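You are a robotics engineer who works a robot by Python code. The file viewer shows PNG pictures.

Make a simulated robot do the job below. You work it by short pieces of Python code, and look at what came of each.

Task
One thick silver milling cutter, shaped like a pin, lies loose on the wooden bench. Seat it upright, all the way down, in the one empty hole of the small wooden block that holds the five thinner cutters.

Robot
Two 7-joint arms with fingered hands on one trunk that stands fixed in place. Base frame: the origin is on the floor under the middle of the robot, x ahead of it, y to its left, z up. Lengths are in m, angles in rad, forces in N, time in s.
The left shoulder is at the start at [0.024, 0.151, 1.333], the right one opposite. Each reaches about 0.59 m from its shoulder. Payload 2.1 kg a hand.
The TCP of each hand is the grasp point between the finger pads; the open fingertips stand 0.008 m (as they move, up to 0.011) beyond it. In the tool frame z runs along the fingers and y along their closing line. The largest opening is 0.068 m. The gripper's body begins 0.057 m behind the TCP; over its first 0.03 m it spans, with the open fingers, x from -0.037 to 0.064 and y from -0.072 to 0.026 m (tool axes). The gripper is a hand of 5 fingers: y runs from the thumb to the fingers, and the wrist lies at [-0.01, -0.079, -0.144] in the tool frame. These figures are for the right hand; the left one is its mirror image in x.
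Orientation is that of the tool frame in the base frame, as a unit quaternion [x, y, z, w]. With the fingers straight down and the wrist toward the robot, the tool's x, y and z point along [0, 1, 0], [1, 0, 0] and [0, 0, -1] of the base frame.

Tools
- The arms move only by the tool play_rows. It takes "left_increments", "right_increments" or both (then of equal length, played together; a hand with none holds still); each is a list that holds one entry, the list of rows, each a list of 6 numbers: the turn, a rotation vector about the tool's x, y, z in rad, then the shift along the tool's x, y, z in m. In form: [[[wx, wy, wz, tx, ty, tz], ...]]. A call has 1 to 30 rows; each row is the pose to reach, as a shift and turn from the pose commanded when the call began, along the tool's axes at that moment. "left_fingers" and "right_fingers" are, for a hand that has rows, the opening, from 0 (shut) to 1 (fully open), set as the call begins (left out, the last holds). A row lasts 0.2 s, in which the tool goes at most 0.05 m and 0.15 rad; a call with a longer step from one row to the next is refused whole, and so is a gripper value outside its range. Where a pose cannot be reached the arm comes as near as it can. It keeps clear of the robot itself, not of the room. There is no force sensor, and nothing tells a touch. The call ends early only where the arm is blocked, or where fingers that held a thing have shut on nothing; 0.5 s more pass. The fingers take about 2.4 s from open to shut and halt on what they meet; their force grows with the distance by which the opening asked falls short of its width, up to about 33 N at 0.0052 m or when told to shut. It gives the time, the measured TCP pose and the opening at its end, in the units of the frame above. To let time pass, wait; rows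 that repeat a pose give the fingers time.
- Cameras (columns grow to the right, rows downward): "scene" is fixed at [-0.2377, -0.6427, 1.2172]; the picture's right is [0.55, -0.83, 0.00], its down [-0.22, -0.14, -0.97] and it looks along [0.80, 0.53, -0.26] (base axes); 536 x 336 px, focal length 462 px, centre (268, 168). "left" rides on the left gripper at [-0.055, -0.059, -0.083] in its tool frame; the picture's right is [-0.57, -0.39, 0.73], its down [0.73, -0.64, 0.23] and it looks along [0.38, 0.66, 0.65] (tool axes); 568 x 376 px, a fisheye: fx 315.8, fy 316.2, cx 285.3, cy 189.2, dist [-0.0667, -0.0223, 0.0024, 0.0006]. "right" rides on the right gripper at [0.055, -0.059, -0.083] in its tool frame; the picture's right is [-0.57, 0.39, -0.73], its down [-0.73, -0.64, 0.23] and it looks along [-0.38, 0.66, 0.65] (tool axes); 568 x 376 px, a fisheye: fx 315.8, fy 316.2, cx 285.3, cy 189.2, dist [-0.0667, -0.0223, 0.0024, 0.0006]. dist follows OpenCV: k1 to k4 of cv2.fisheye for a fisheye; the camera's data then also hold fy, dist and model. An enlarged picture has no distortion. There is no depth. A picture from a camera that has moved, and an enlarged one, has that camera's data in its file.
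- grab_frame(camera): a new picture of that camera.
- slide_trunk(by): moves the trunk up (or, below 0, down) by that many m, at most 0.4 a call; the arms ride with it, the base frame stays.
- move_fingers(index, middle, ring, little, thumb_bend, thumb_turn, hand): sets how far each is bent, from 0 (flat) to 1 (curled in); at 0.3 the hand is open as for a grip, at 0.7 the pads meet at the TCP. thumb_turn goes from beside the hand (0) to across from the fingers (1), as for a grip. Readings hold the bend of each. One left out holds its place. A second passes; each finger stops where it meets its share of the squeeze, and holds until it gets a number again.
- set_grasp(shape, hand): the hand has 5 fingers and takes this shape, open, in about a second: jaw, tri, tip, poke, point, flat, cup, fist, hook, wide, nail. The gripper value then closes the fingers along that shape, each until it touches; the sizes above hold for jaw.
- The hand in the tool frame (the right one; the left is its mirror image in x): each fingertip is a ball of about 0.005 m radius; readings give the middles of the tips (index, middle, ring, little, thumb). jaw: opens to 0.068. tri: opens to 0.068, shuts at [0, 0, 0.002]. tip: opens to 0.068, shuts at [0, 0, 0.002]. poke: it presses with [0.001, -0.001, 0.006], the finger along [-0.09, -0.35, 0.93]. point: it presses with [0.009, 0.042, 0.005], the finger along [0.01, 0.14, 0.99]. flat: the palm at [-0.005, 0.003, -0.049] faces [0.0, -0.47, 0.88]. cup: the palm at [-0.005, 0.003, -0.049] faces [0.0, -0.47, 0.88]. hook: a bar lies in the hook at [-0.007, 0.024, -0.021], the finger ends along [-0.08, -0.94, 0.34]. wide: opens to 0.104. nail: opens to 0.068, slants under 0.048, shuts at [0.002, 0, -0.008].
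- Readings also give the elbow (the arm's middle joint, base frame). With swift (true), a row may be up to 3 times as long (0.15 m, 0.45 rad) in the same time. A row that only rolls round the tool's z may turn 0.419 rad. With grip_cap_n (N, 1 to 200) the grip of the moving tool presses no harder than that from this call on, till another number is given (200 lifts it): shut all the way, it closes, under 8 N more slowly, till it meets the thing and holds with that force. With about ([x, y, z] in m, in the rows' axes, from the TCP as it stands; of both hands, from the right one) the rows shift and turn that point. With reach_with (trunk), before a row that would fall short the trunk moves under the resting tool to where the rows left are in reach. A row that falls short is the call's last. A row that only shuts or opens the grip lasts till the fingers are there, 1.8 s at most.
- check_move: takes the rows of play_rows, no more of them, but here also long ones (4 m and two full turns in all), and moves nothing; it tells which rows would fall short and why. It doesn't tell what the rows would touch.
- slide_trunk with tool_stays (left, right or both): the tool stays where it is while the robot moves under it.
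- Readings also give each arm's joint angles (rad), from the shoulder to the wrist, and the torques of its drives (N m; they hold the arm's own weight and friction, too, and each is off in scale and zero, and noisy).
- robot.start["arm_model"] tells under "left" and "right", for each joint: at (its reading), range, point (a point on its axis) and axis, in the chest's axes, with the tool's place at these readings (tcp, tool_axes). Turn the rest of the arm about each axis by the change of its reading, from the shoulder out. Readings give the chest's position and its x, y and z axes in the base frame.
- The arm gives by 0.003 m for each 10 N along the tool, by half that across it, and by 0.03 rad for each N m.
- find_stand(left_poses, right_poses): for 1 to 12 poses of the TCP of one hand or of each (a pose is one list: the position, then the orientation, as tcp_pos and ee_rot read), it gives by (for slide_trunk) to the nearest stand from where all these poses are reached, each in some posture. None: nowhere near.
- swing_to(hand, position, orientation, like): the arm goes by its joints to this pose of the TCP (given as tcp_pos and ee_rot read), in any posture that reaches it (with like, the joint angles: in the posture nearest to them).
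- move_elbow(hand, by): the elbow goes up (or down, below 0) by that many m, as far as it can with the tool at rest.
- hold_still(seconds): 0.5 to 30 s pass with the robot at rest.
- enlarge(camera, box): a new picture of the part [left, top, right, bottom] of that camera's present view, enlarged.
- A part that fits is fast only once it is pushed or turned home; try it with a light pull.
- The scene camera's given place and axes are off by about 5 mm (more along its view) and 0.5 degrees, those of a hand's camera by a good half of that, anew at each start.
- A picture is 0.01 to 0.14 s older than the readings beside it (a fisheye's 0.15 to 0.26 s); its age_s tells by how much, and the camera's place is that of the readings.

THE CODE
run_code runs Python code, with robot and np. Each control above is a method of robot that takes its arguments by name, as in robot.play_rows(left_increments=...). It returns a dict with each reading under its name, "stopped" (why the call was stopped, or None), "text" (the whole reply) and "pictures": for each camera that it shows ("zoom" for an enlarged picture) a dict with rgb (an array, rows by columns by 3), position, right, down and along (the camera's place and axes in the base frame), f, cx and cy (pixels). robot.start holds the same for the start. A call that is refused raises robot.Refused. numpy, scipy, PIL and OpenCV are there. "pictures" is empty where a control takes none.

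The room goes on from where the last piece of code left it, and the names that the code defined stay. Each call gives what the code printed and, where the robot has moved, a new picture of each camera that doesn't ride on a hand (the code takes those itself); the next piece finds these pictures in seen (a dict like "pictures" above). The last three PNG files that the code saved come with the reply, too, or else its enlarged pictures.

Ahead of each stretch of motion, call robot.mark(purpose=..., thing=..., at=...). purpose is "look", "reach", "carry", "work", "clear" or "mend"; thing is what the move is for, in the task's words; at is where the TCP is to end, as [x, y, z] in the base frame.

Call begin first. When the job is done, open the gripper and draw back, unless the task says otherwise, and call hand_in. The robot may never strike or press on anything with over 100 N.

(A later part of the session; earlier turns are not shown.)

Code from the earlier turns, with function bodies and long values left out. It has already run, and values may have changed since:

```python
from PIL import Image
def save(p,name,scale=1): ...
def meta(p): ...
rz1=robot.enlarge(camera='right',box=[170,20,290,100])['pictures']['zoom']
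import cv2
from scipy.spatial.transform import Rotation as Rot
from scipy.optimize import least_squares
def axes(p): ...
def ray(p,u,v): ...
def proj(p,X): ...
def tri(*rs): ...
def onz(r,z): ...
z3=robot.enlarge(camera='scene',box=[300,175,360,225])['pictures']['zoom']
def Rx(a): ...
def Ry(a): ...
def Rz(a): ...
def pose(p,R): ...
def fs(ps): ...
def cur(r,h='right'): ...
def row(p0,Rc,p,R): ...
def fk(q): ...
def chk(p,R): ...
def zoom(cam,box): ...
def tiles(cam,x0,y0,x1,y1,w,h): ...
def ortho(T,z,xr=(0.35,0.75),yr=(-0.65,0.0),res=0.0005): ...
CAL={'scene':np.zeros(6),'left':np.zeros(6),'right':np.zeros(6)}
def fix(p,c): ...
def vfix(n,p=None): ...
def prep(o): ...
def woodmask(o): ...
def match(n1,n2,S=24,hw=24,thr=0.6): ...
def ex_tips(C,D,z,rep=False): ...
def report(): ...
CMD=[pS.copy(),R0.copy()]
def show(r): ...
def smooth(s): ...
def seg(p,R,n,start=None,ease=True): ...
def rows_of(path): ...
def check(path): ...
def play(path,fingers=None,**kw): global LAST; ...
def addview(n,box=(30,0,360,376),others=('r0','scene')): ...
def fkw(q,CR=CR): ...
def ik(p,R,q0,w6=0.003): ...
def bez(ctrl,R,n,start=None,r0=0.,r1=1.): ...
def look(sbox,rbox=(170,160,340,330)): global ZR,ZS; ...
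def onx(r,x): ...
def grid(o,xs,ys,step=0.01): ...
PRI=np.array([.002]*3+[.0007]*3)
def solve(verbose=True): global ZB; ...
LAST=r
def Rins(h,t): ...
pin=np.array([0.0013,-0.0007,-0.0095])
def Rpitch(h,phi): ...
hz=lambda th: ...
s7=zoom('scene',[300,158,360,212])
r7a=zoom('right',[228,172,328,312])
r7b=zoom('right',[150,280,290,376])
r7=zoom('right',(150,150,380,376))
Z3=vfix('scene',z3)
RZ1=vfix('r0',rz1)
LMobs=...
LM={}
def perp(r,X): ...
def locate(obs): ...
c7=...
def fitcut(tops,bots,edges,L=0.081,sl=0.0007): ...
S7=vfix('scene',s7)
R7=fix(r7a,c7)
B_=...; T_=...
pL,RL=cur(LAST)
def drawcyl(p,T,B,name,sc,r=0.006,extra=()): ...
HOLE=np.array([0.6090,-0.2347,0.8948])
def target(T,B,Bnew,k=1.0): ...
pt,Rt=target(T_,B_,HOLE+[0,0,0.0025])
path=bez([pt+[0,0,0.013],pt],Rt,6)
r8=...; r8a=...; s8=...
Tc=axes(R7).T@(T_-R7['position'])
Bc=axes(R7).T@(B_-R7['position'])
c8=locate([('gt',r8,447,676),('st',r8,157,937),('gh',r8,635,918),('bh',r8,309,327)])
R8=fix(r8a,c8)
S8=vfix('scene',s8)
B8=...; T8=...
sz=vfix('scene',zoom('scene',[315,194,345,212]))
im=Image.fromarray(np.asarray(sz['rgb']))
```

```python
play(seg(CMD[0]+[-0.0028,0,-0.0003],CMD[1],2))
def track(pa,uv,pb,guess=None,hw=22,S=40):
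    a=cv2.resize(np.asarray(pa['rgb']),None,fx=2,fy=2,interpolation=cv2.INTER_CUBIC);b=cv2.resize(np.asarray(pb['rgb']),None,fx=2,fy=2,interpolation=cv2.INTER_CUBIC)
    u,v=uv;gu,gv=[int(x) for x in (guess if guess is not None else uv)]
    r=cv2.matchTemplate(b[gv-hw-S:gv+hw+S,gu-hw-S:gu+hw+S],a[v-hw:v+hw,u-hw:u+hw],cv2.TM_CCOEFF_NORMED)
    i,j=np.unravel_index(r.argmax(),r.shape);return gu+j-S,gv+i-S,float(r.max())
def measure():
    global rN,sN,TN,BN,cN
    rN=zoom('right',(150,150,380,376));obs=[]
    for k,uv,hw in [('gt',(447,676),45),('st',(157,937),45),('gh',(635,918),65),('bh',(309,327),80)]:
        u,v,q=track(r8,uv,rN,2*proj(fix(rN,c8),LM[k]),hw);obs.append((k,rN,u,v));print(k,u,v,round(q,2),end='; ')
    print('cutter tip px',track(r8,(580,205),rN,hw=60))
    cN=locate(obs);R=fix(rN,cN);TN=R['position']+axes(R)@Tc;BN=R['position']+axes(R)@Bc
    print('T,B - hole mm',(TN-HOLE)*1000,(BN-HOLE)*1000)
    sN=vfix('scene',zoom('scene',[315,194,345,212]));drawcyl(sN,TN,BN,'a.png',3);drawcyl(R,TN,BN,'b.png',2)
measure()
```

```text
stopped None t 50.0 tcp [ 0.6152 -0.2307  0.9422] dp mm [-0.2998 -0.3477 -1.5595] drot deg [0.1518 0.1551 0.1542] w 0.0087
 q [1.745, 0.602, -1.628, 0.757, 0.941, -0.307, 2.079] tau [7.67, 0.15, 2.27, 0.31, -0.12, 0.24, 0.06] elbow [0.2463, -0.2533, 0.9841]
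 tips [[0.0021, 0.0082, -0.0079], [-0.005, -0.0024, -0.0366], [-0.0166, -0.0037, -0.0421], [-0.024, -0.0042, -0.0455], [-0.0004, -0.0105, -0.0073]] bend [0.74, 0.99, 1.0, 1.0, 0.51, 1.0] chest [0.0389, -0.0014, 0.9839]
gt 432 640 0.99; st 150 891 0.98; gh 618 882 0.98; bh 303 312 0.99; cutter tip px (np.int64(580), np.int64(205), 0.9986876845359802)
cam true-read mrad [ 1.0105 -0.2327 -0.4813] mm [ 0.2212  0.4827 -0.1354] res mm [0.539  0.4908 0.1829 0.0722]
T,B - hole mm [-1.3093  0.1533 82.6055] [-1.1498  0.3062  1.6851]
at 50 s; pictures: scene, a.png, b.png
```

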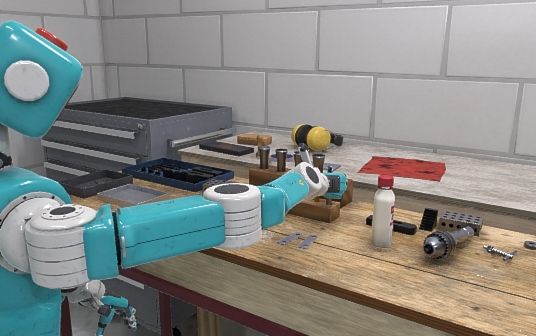

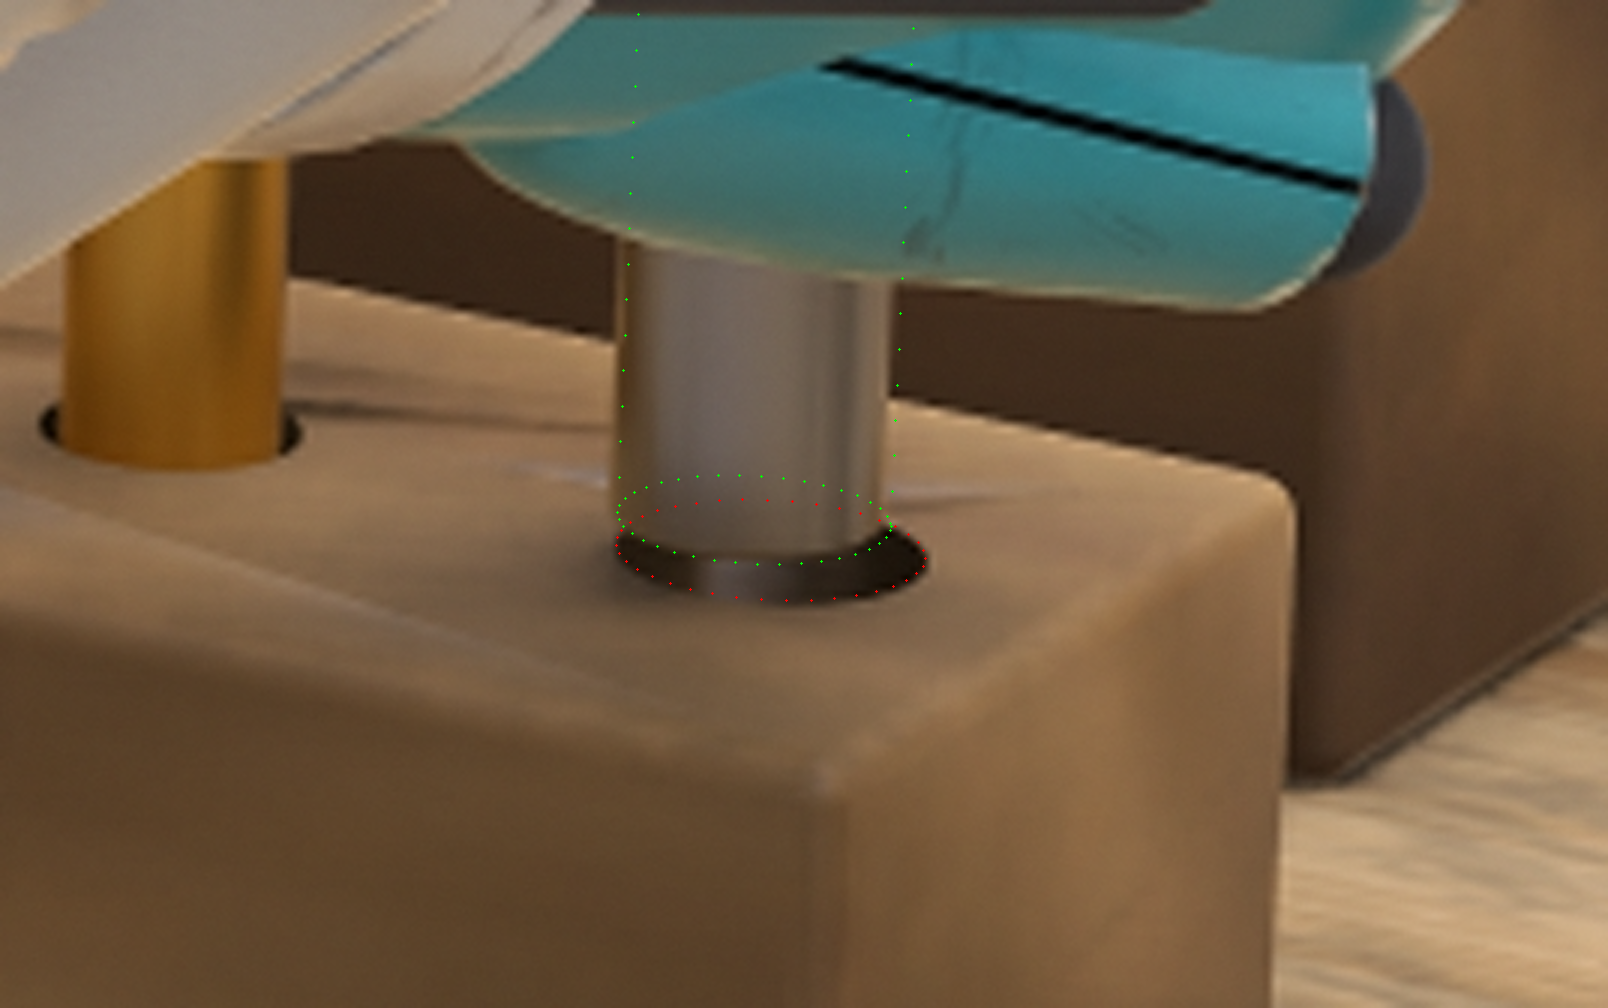

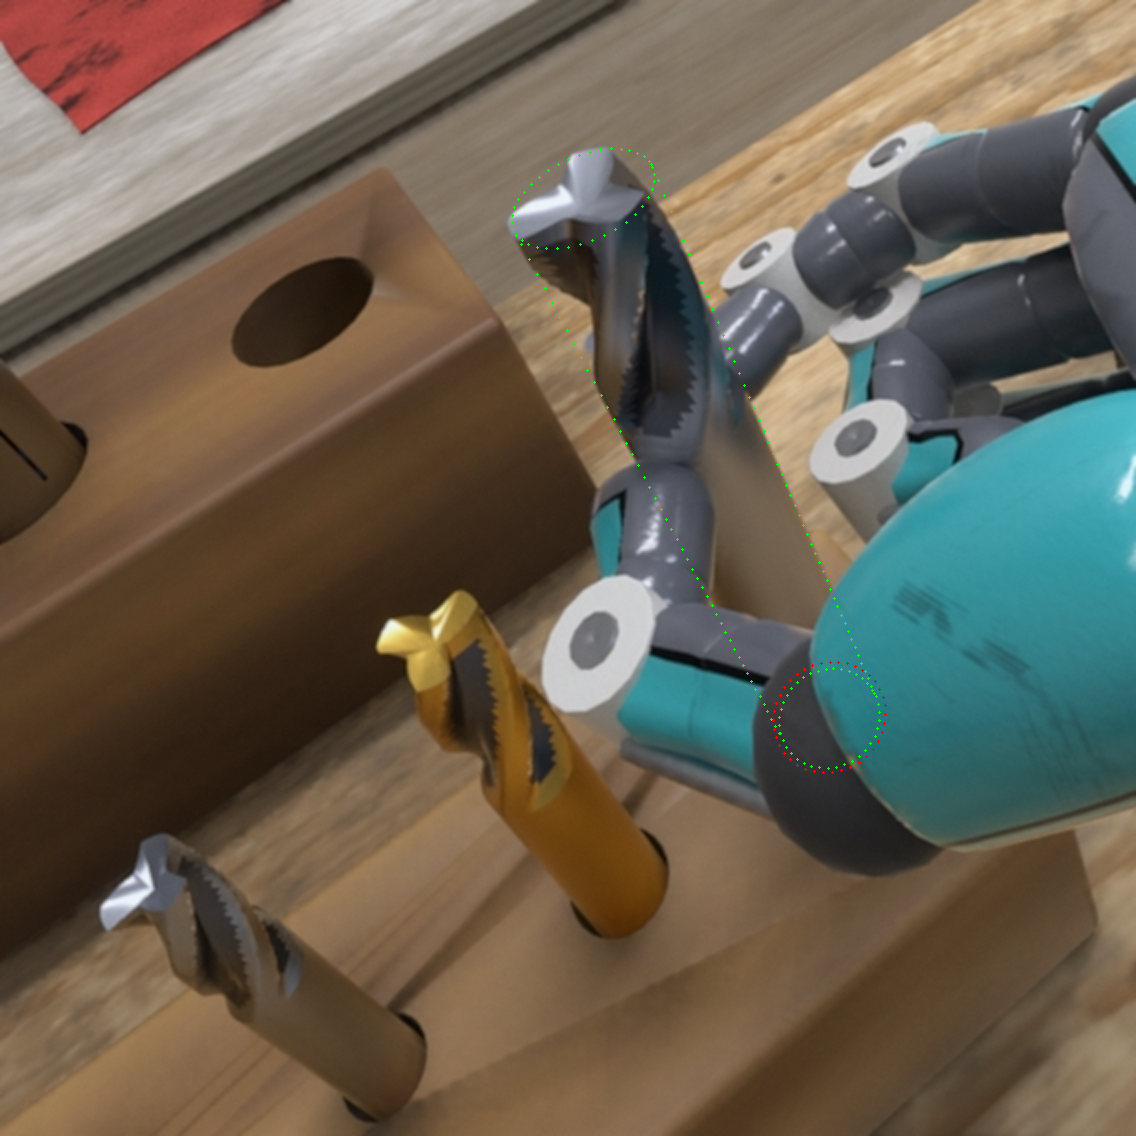

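```python
play(seg(CMD[0]+[0.0010,-0.0004,-0.0003],CMD[1],2))
measure()
```

```text
stopped None t 50.7 tcp [ 0.6163 -0.2307  0.9418] dp mm [-0.1998  0.0523 -1.6595] drot deg [0.2649 0.0239 0.0735] w 0.0087
 q [1.745, 0.593, -1.632, 0.742, 0.96, -0.3, 2.061] tau [7.03, -0.68, 1.79, -0.18, -0.02, 0.38, -0.01] elbow [0.2482, -0.2516, 0.9834]
 tips [[0.0021, 0.0082, -0.0079], [-0.005, -0.0024, -0.0366], [-0.0166, -0.0037, -0.0421], [-0.024, -0.0042, -0.0455], [-0.0004, -0.0105, -0.0073]] bend [0.74, 0.99, 1.0, 1.0, 0.51, 1.0] chest [0.0389, -0.0013, 0.9838]
gt 437 639 0.99; st 157 889 0.98; gh 621 880 0.97; bh 305 313 0.99; cutter tip px (np.int64(580), np.int64(205), 0.9989103674888611)
cam true-read mrad [ 1.7183 -0.1826 -1.136 ] mm [-0.4396  1.3525  0.6654] res mm [0.5012 0.5946 0.0838 0.1077]
T,B - hole mm [-1.3327  0.4976 82.7821] [-1.0906  0.6642  1.8619]
at 51 s; pictures: scene, a.png, b.png
```

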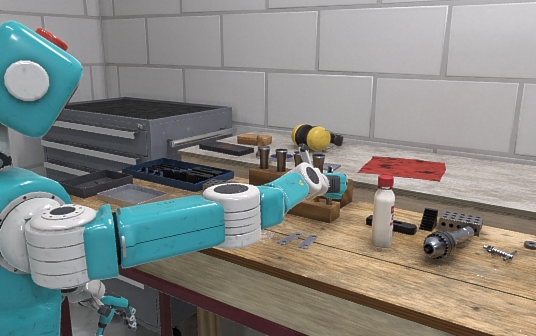

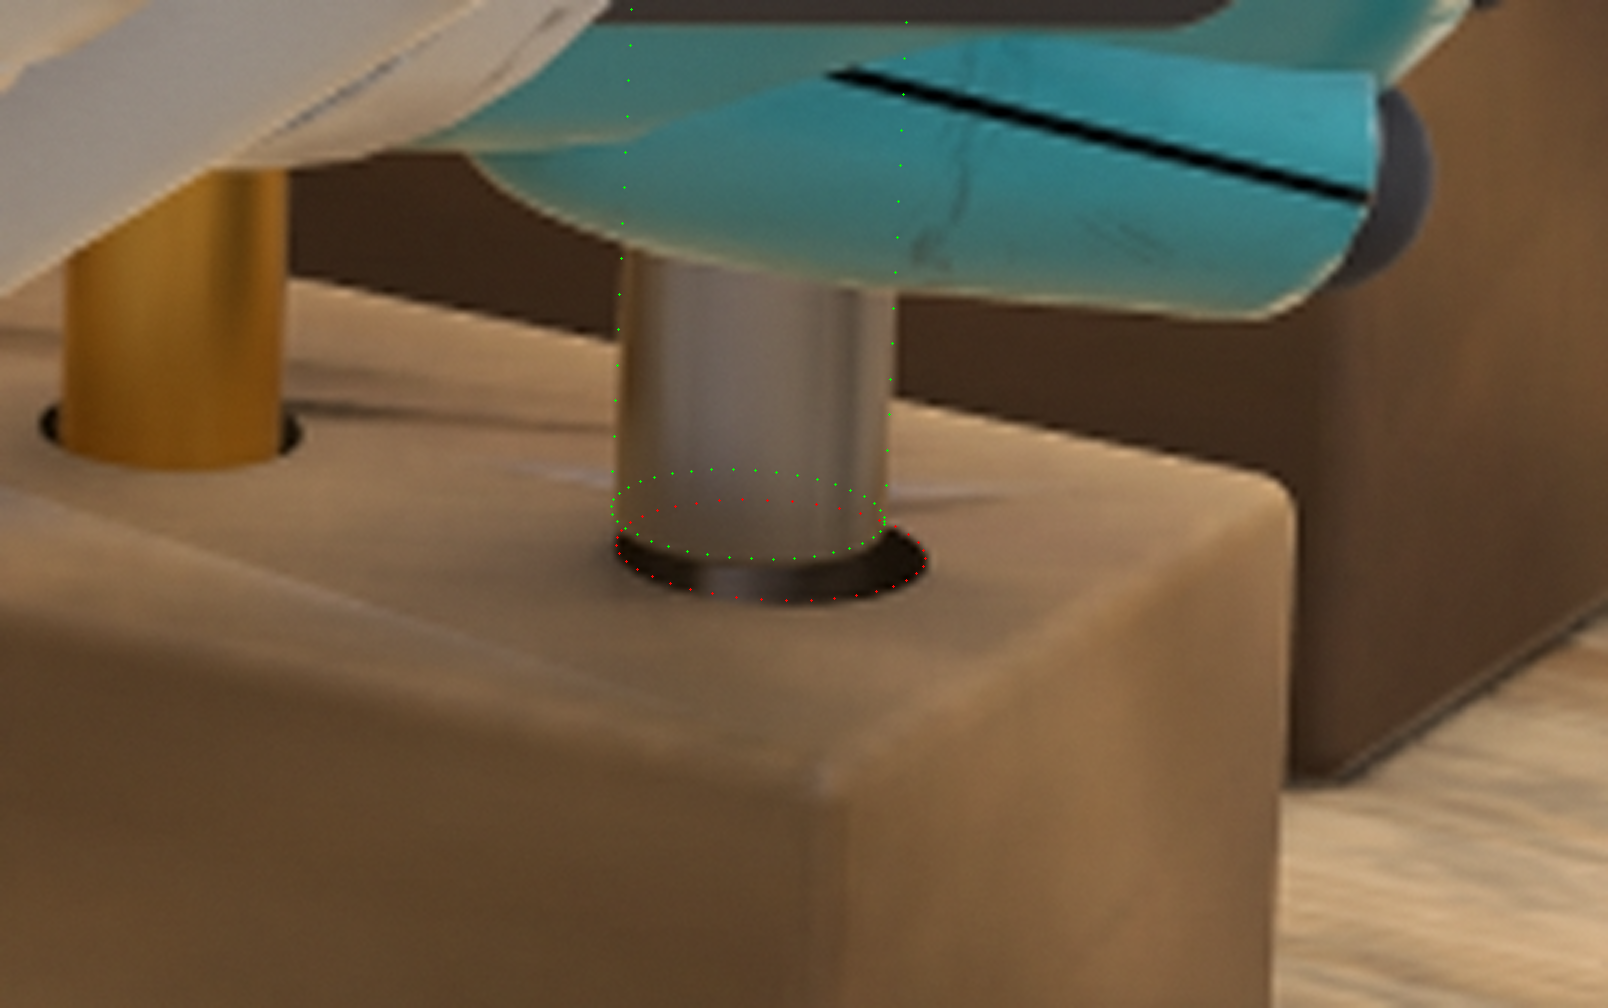

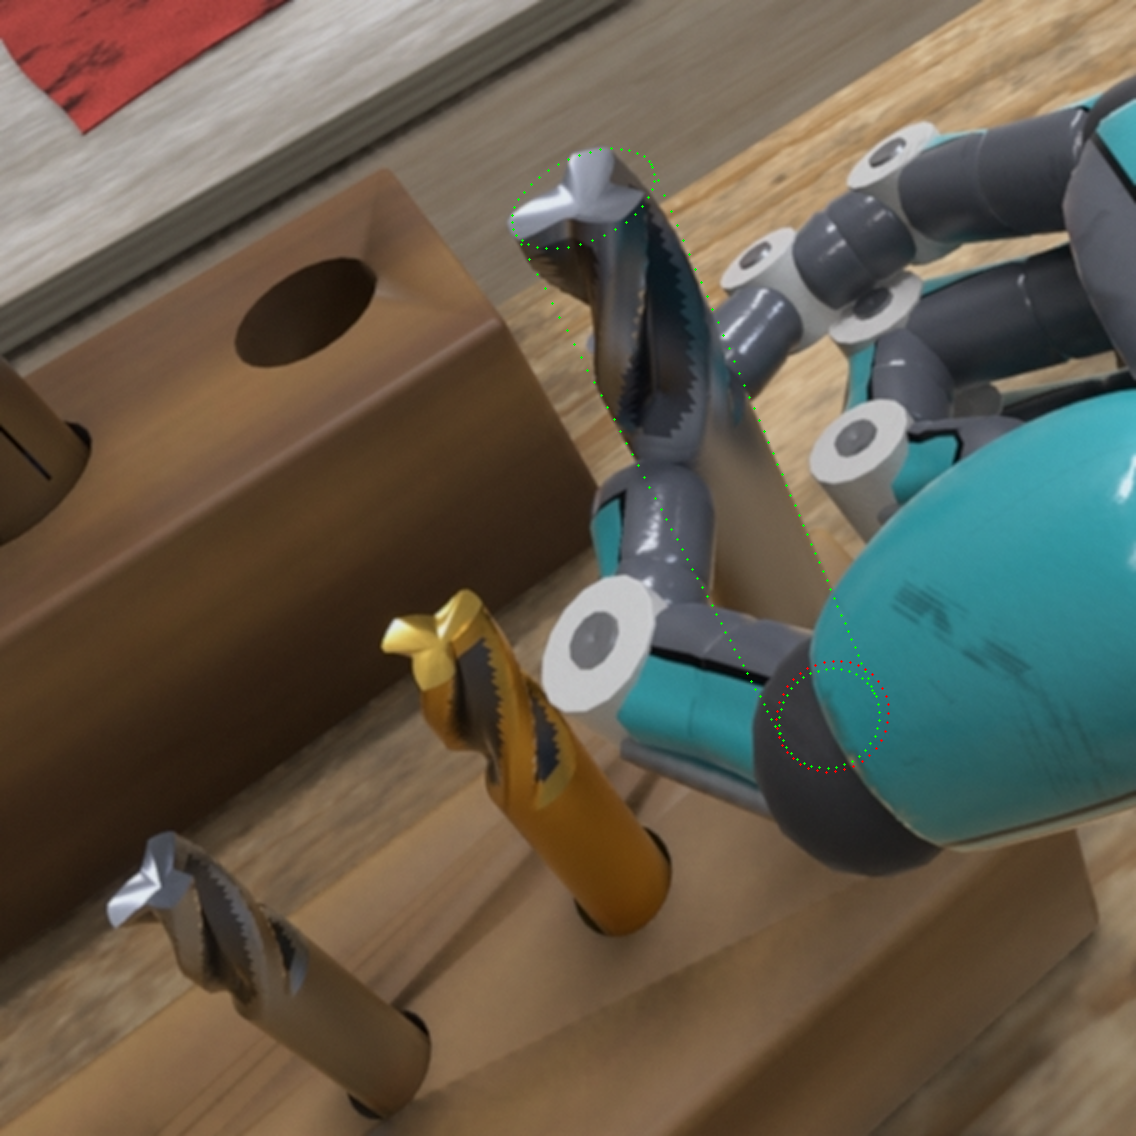

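```python
play(seg(CMD[0]+[0.0008,-0.0007,-0.0004],CMD[1],2))
measure()
```

```text
stopped None t 51.4 tcp [ 0.6177 -0.2309  0.9424] dp mm [ 0.4002  0.5523 -0.6595] drot deg [0.2649 0.0239 0.0735] w 0.0087
 q [1.745, 0.59, -1.635, 0.733, 0.977, -0.295, 2.047] tau [7.79, -0.51, 1.67, -0.09, -0.04, 0.42, 0.01] elbow [0.2511, -0.2509, 0.9849]
 tips [[0.0021, 0.0082, -0.0079], [-0.005, -0.0024, -0.0366], [-0.0166, -0.0037, -0.0421], [-0.024, -0.0042, -0.0455], [-0.0004, -0.0105, -0.0073]] bend [0.74, 0.99, 1.0, 1.0, 0.51, 1.0] chest [0.0389, -0.0013, 0.9838]
gt 433 646 0.99; st 148 900 0.99; gh 620 889 0.98; bh 302 314 0.99; cutter tip px (np.int64(580), np.int64(205), 0.9988785982131958)
cam true-read mrad [2.2121 0.5624 0.8537] mm [ 0.2038  2.0348 -0.0611] res mm [0.4732 0.5266 0.1902 0.1576]
T,B - hole mm [-0.3869  0.0198 82.0905] [-0.1002  0.2179  1.1706]
at 51 s; pictures: scene, a.png, b.png
```

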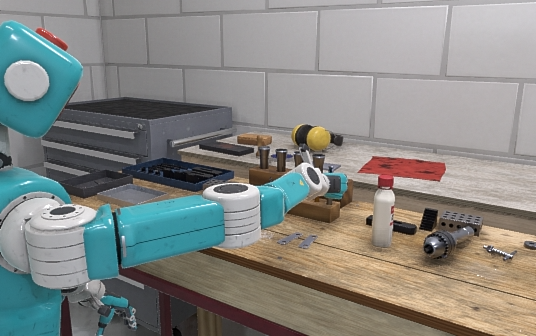

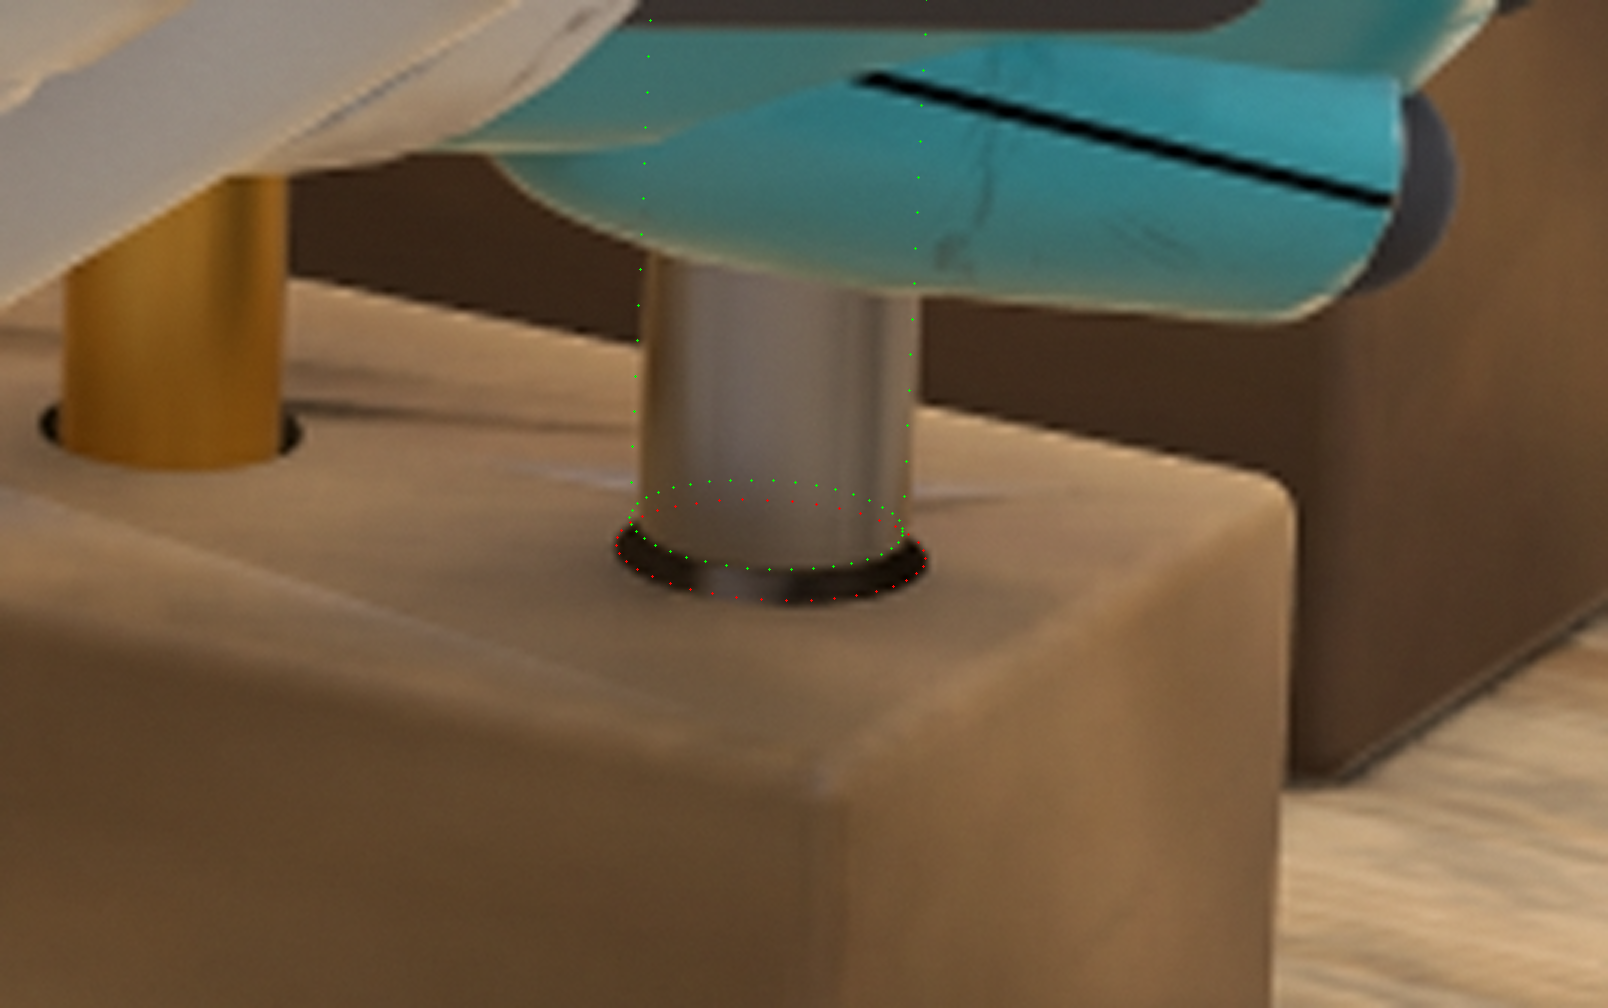

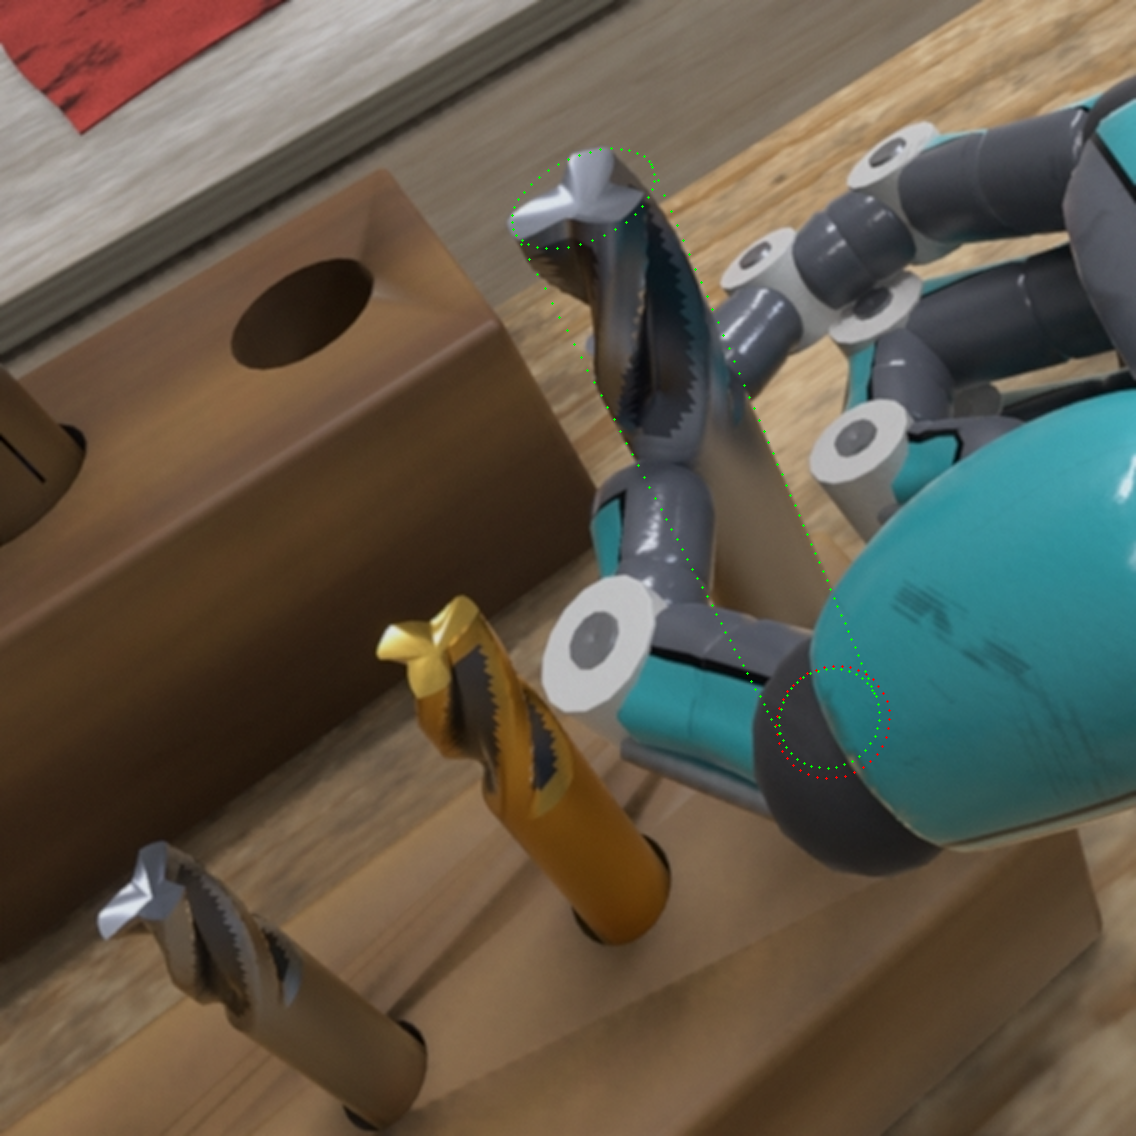

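```python
play(seg(CMD[0]+[0,0,-0.0065],CMD[1],5))
measure()
```

```text
stopped None t 52.7 tcp [ 0.6166 -0.2306  0.9351] dp mm [-0.6998  0.8523 -1.4595] drot deg [0.2649 0.0239 0.0735] w 0.0083
 q [1.726, 0.581, -1.63, 0.714, 0.967, -0.278, 2.051] tau [7.02, 0.27, 2.18, 0.26, -0.12, 0.25, 0.05] elbow [0.2496, -0.2484, 0.9824]
 tips [[0.0021, 0.0082, -0.0079], [-0.0048, -0.001, -0.0382], [-0.0166, -0.0037, -0.0421], [-0.0243, -0.0043, -0.0456], [0.0, -0.0086, -0.0093]] bend [0.73, 1.0, 1.0, 1.0, 0.5, 1.0] chest [0.0388, -0.0013, 0.9838]
gt 401 623 0.98; st 102 887 0.98; gh 603 881 0.98; bh 284 295 0.97; cutter tip px (np.int64(583), np.int64(207), 0.9902567267417908)
cam true-read mrad [ 0.7576 -0.8736 -0.2742] mm [0.3349 0.1158 0.0078] res mm [0.564  0.4635 0.2409 0.0626]
T,B - hole mm [ 1.1647 -0.3727 76.0986] [ 1.4541 -0.3505 -4.8216]
at 53 s; pictures: scene, a.png, b.png
```

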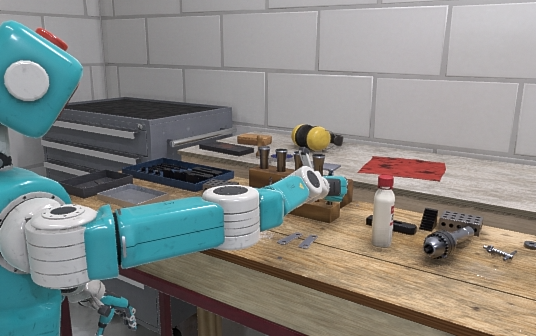

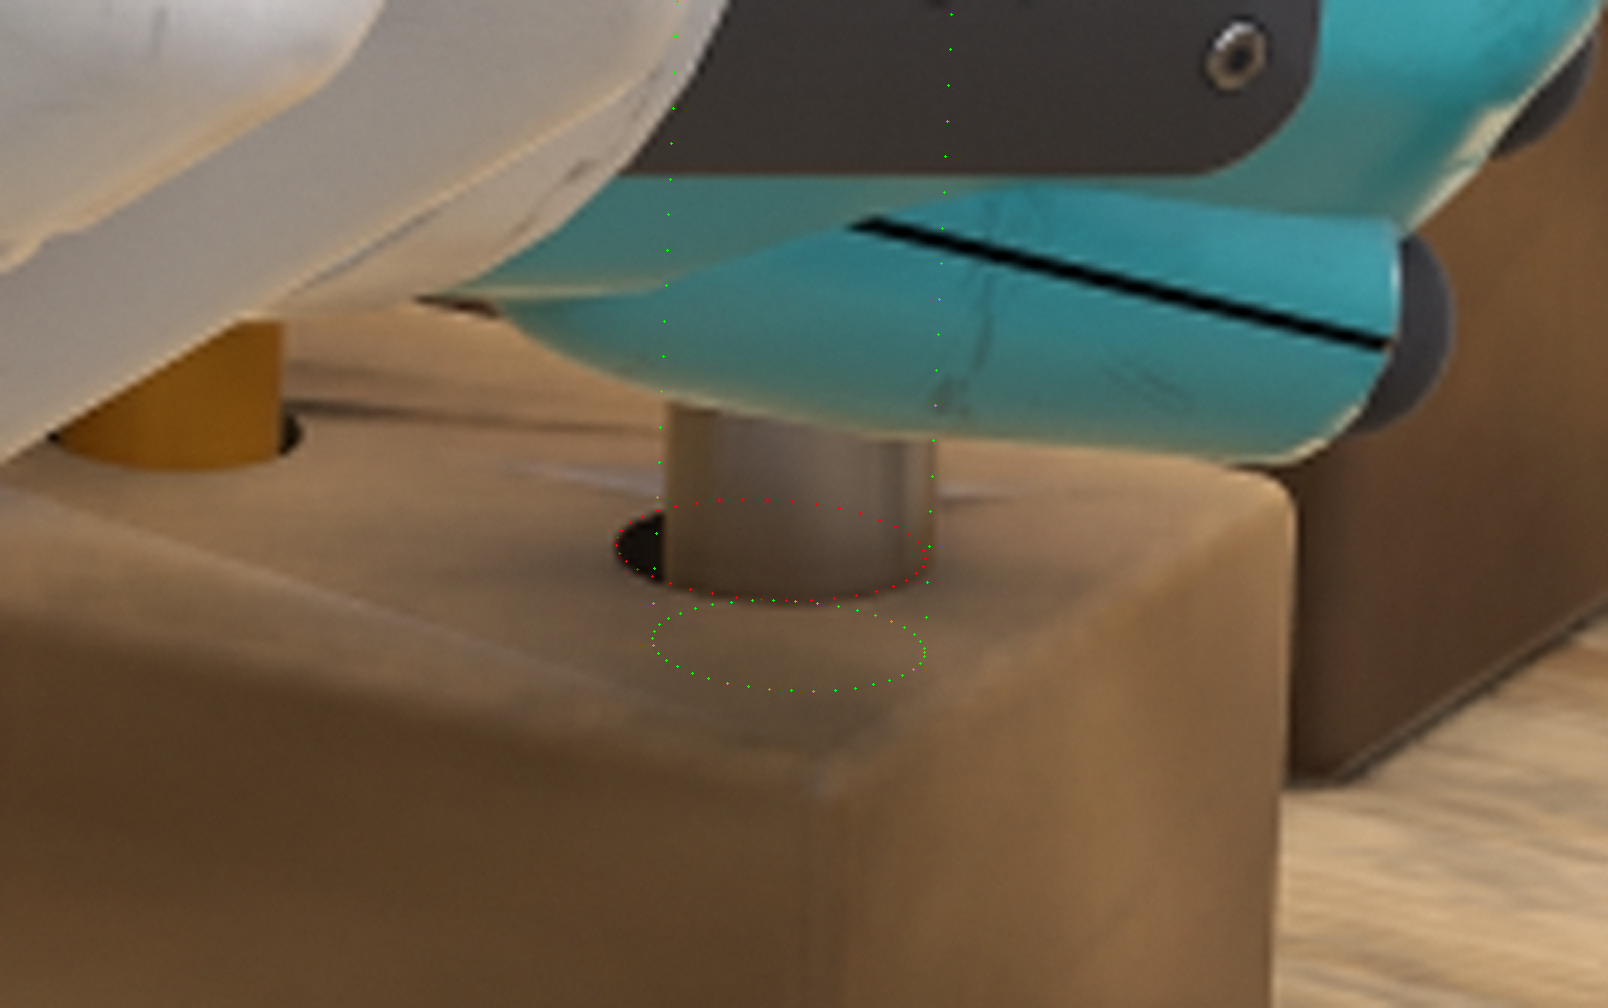

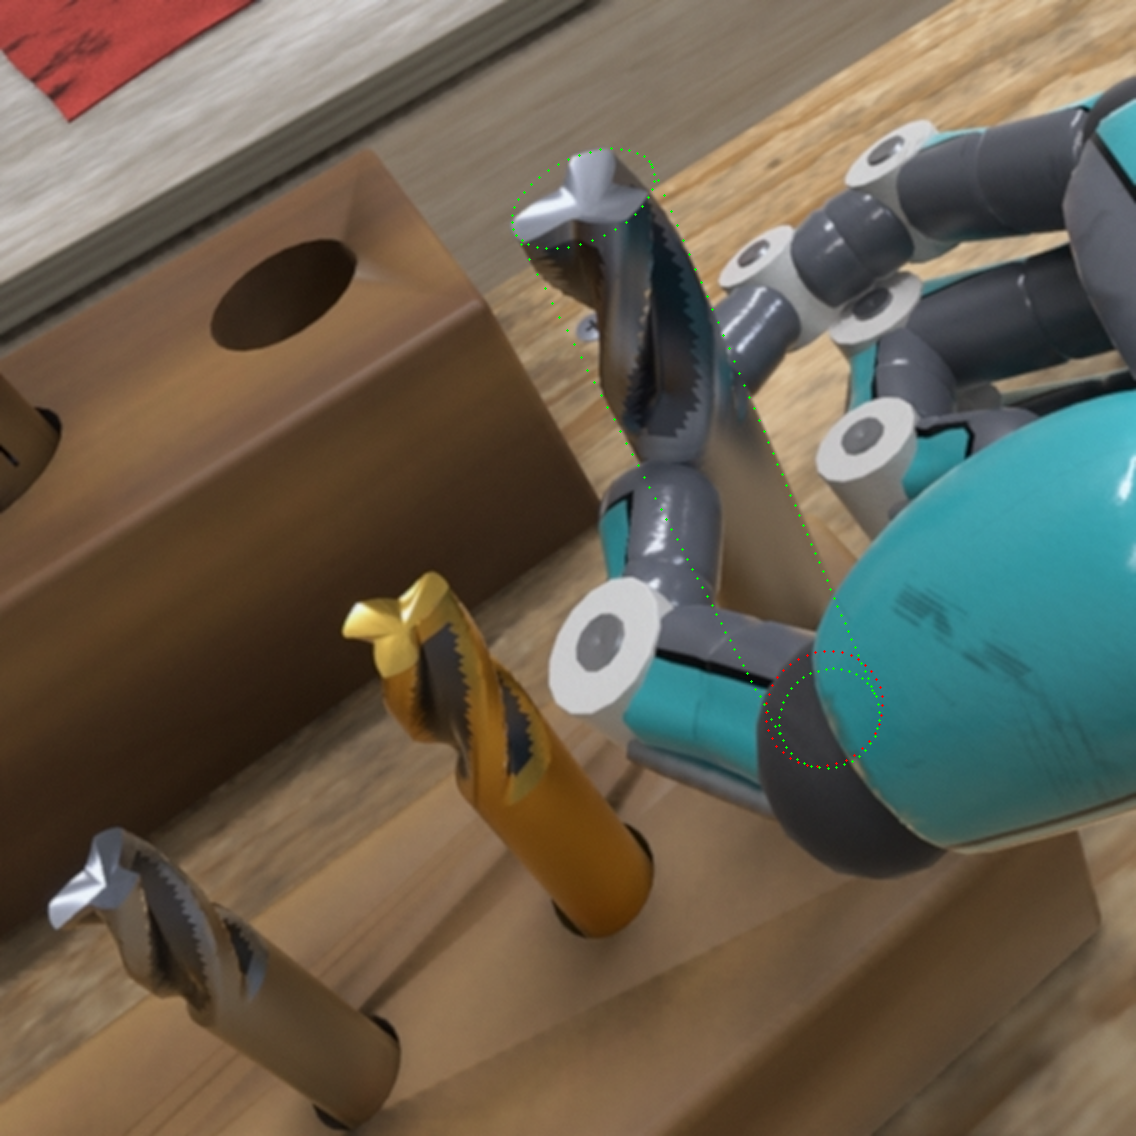

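```python
p=CMD[0].copy()
play(bez([p+[-0.0012,0.0006,-0.003],p+[-0.0012,0.0006,-0.015]],CMD[1],6))
def measure2():
    global rN,sN,TN,BN,cN
    rN=zoom('right',(150,150,380,376));obs=[]
    for k,uv,hw in [('gt',(447,676),45),('gh',(635,918),65),('bh',(309,327),80)]:
        u,v,q=track(r8,uv,rN,2*proj(fix(rN,c8),LM[k]),hw);obs.append((k,rN,u,v));print(k,u,v,round(q,2),end='; ')
    print('cutter tip px',track(r8,(580,205),rN,hw=60))
    cN=locate(obs);R=fix(rN,cN);TN=R['position']+axes(R)@Tc;BN=R['position']+axes(R)@Bc
    print('T,B - hole mm',(TN-HOLE)*1000,(BN-HOLE)*1000)
    sN=vfix('scene',zoom('scene',[295,165,365,225]));drawcyl(sN,TN,BN,'a.png',3);drawcyl(R,TN,BN,'b.png',2)
measure2()
```

```text
stopped None t 54.3 tcp [ 0.6154 -0.23    0.9204] dp mm [-0.6998  0.8523 -1.1595] drot deg [0.2649 0.0239 0.0735] w 0.0082
 q [1.67, 0.595, -1.578, 0.742, 0.831, -0.271, 2.147] tau [7.1, 0.42, 2.16, 0.42, -0.07, 0.22, 0.04] elbow [0.251, -0.2522, 0.9738]
 tips [[0.0021, 0.0082, -0.0079], [-0.0048, -0.001, -0.0382], [-0.0166, -0.0037, -0.0421], [-0.0243, -0.0043, -0.0456], [0.0, -0.0086, -0.0093]] bend [0.73, 1.0, 1.0, 1.0, 0.5, 1.0] chest [0.0389, -0.0013, 0.9838]
gt 311 498 0.89; gh 547 795 0.87; bh 235 220 0.92; cutter tip px (np.int64(589), np.int64(216), 0.9420179724693298)
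cam true-read mrad [ 0.973  -0.9063  0.6236] mm [1.2945 0.3433 0.235 ] res mm [0.1528 0.2267 0.0808]
T,B - hole mm [-0.8071 -0.0995 60.4286] [ -0.3804   0.0705 -20.4908]
at 54 s; pictures: scene, a.png, b.png
```

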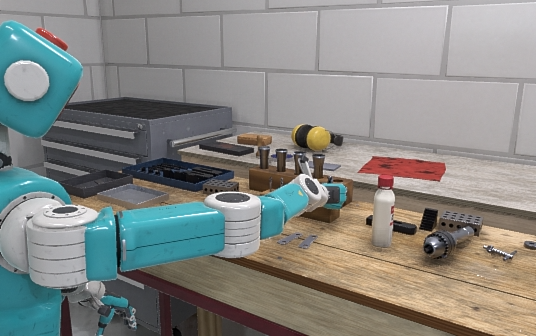

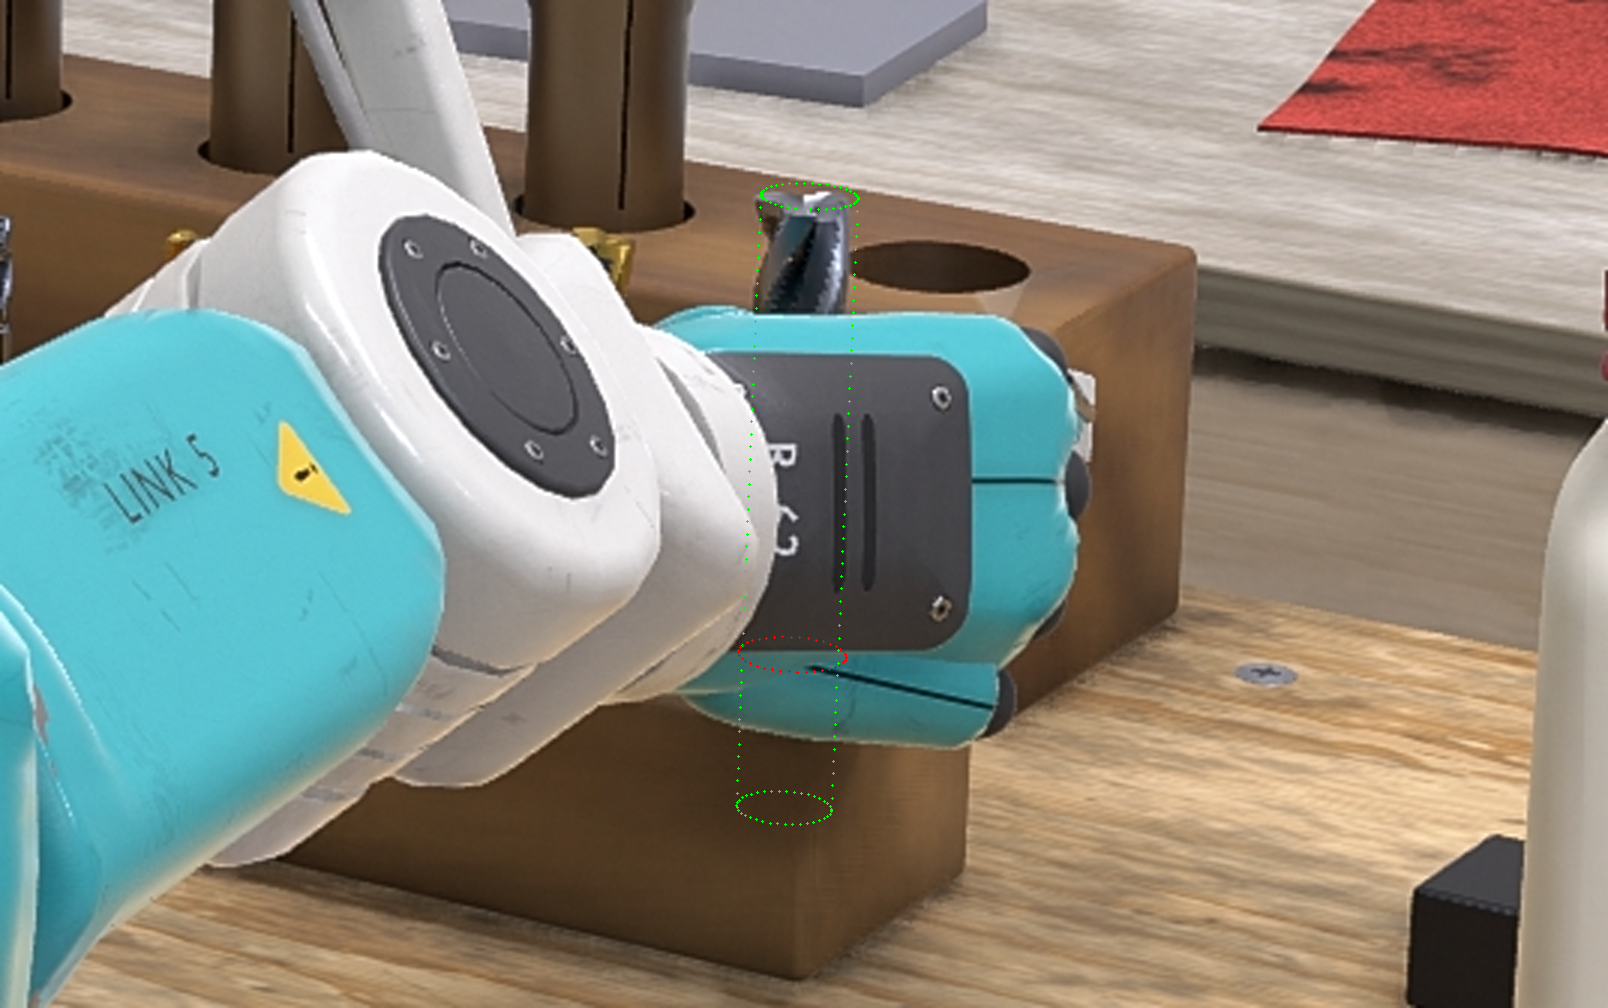

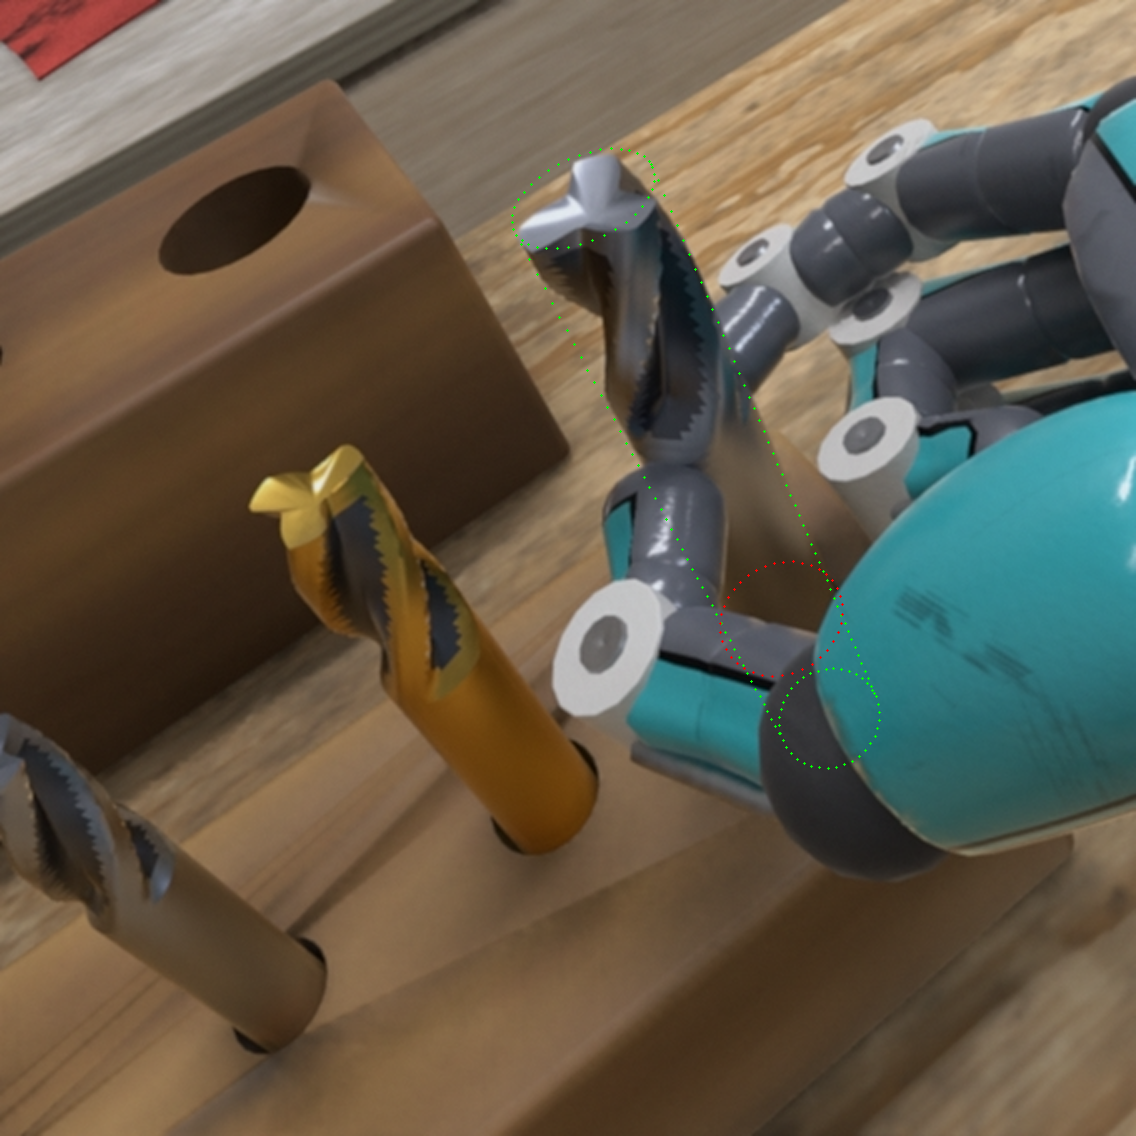

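```python
p=CMD[0]+[0.0006,0.0001,-0.0065]
robot.mark(purpose='work',thing='thick silver milling cutter',at=p.tolist())
play(seg(p,CMD[1],4))
measure2()
```

```text
stopped None t 55.3 tcp [ 0.6159 -0.2303  0.9152] dp mm [-0.7998  0.4523  0.1405] drot deg [0.1518 0.1551 0.1542] w 0.0082
 q [1.651, 0.59, -1.566, 0.73, 0.806, -0.26, 2.157] tau [5.93, 0.23, 1.45, 0.42, -0.07, -0.03, 0.01] elbow [0.2481, -0.2497, 0.9684]
 tips [[0.0021, 0.0082, -0.0079], [-0.0048, -0.001, -0.0382], [-0.0166, -0.0037, -0.0421], [-0.0243, -0.0043, -0.0456], [0.0004, -0.0099, -0.0086]] bend [0.73, 1.0, 1.0, 1.0, 0.5, 1.0] chest [0.0385, -0.0012, 0.9839]
gt 280 452 0.84; gh 533 768 0.75; bh 219 191 0.9; cutter tip px (np.int64(581), np.int64(212), 0.9438526630401611)
cam true-read mrad [ 2.1347 -0.6547  1.3284] mm [ 1.328   1.0448 -0.591 ] res mm [0.3524 0.4348 0.1068]
T,B - hole mm [-0.343   0.4085 55.0132] [ -0.2416   0.4622 -25.9074]
at 55 s; pictures: scene, a.png, b.png
```

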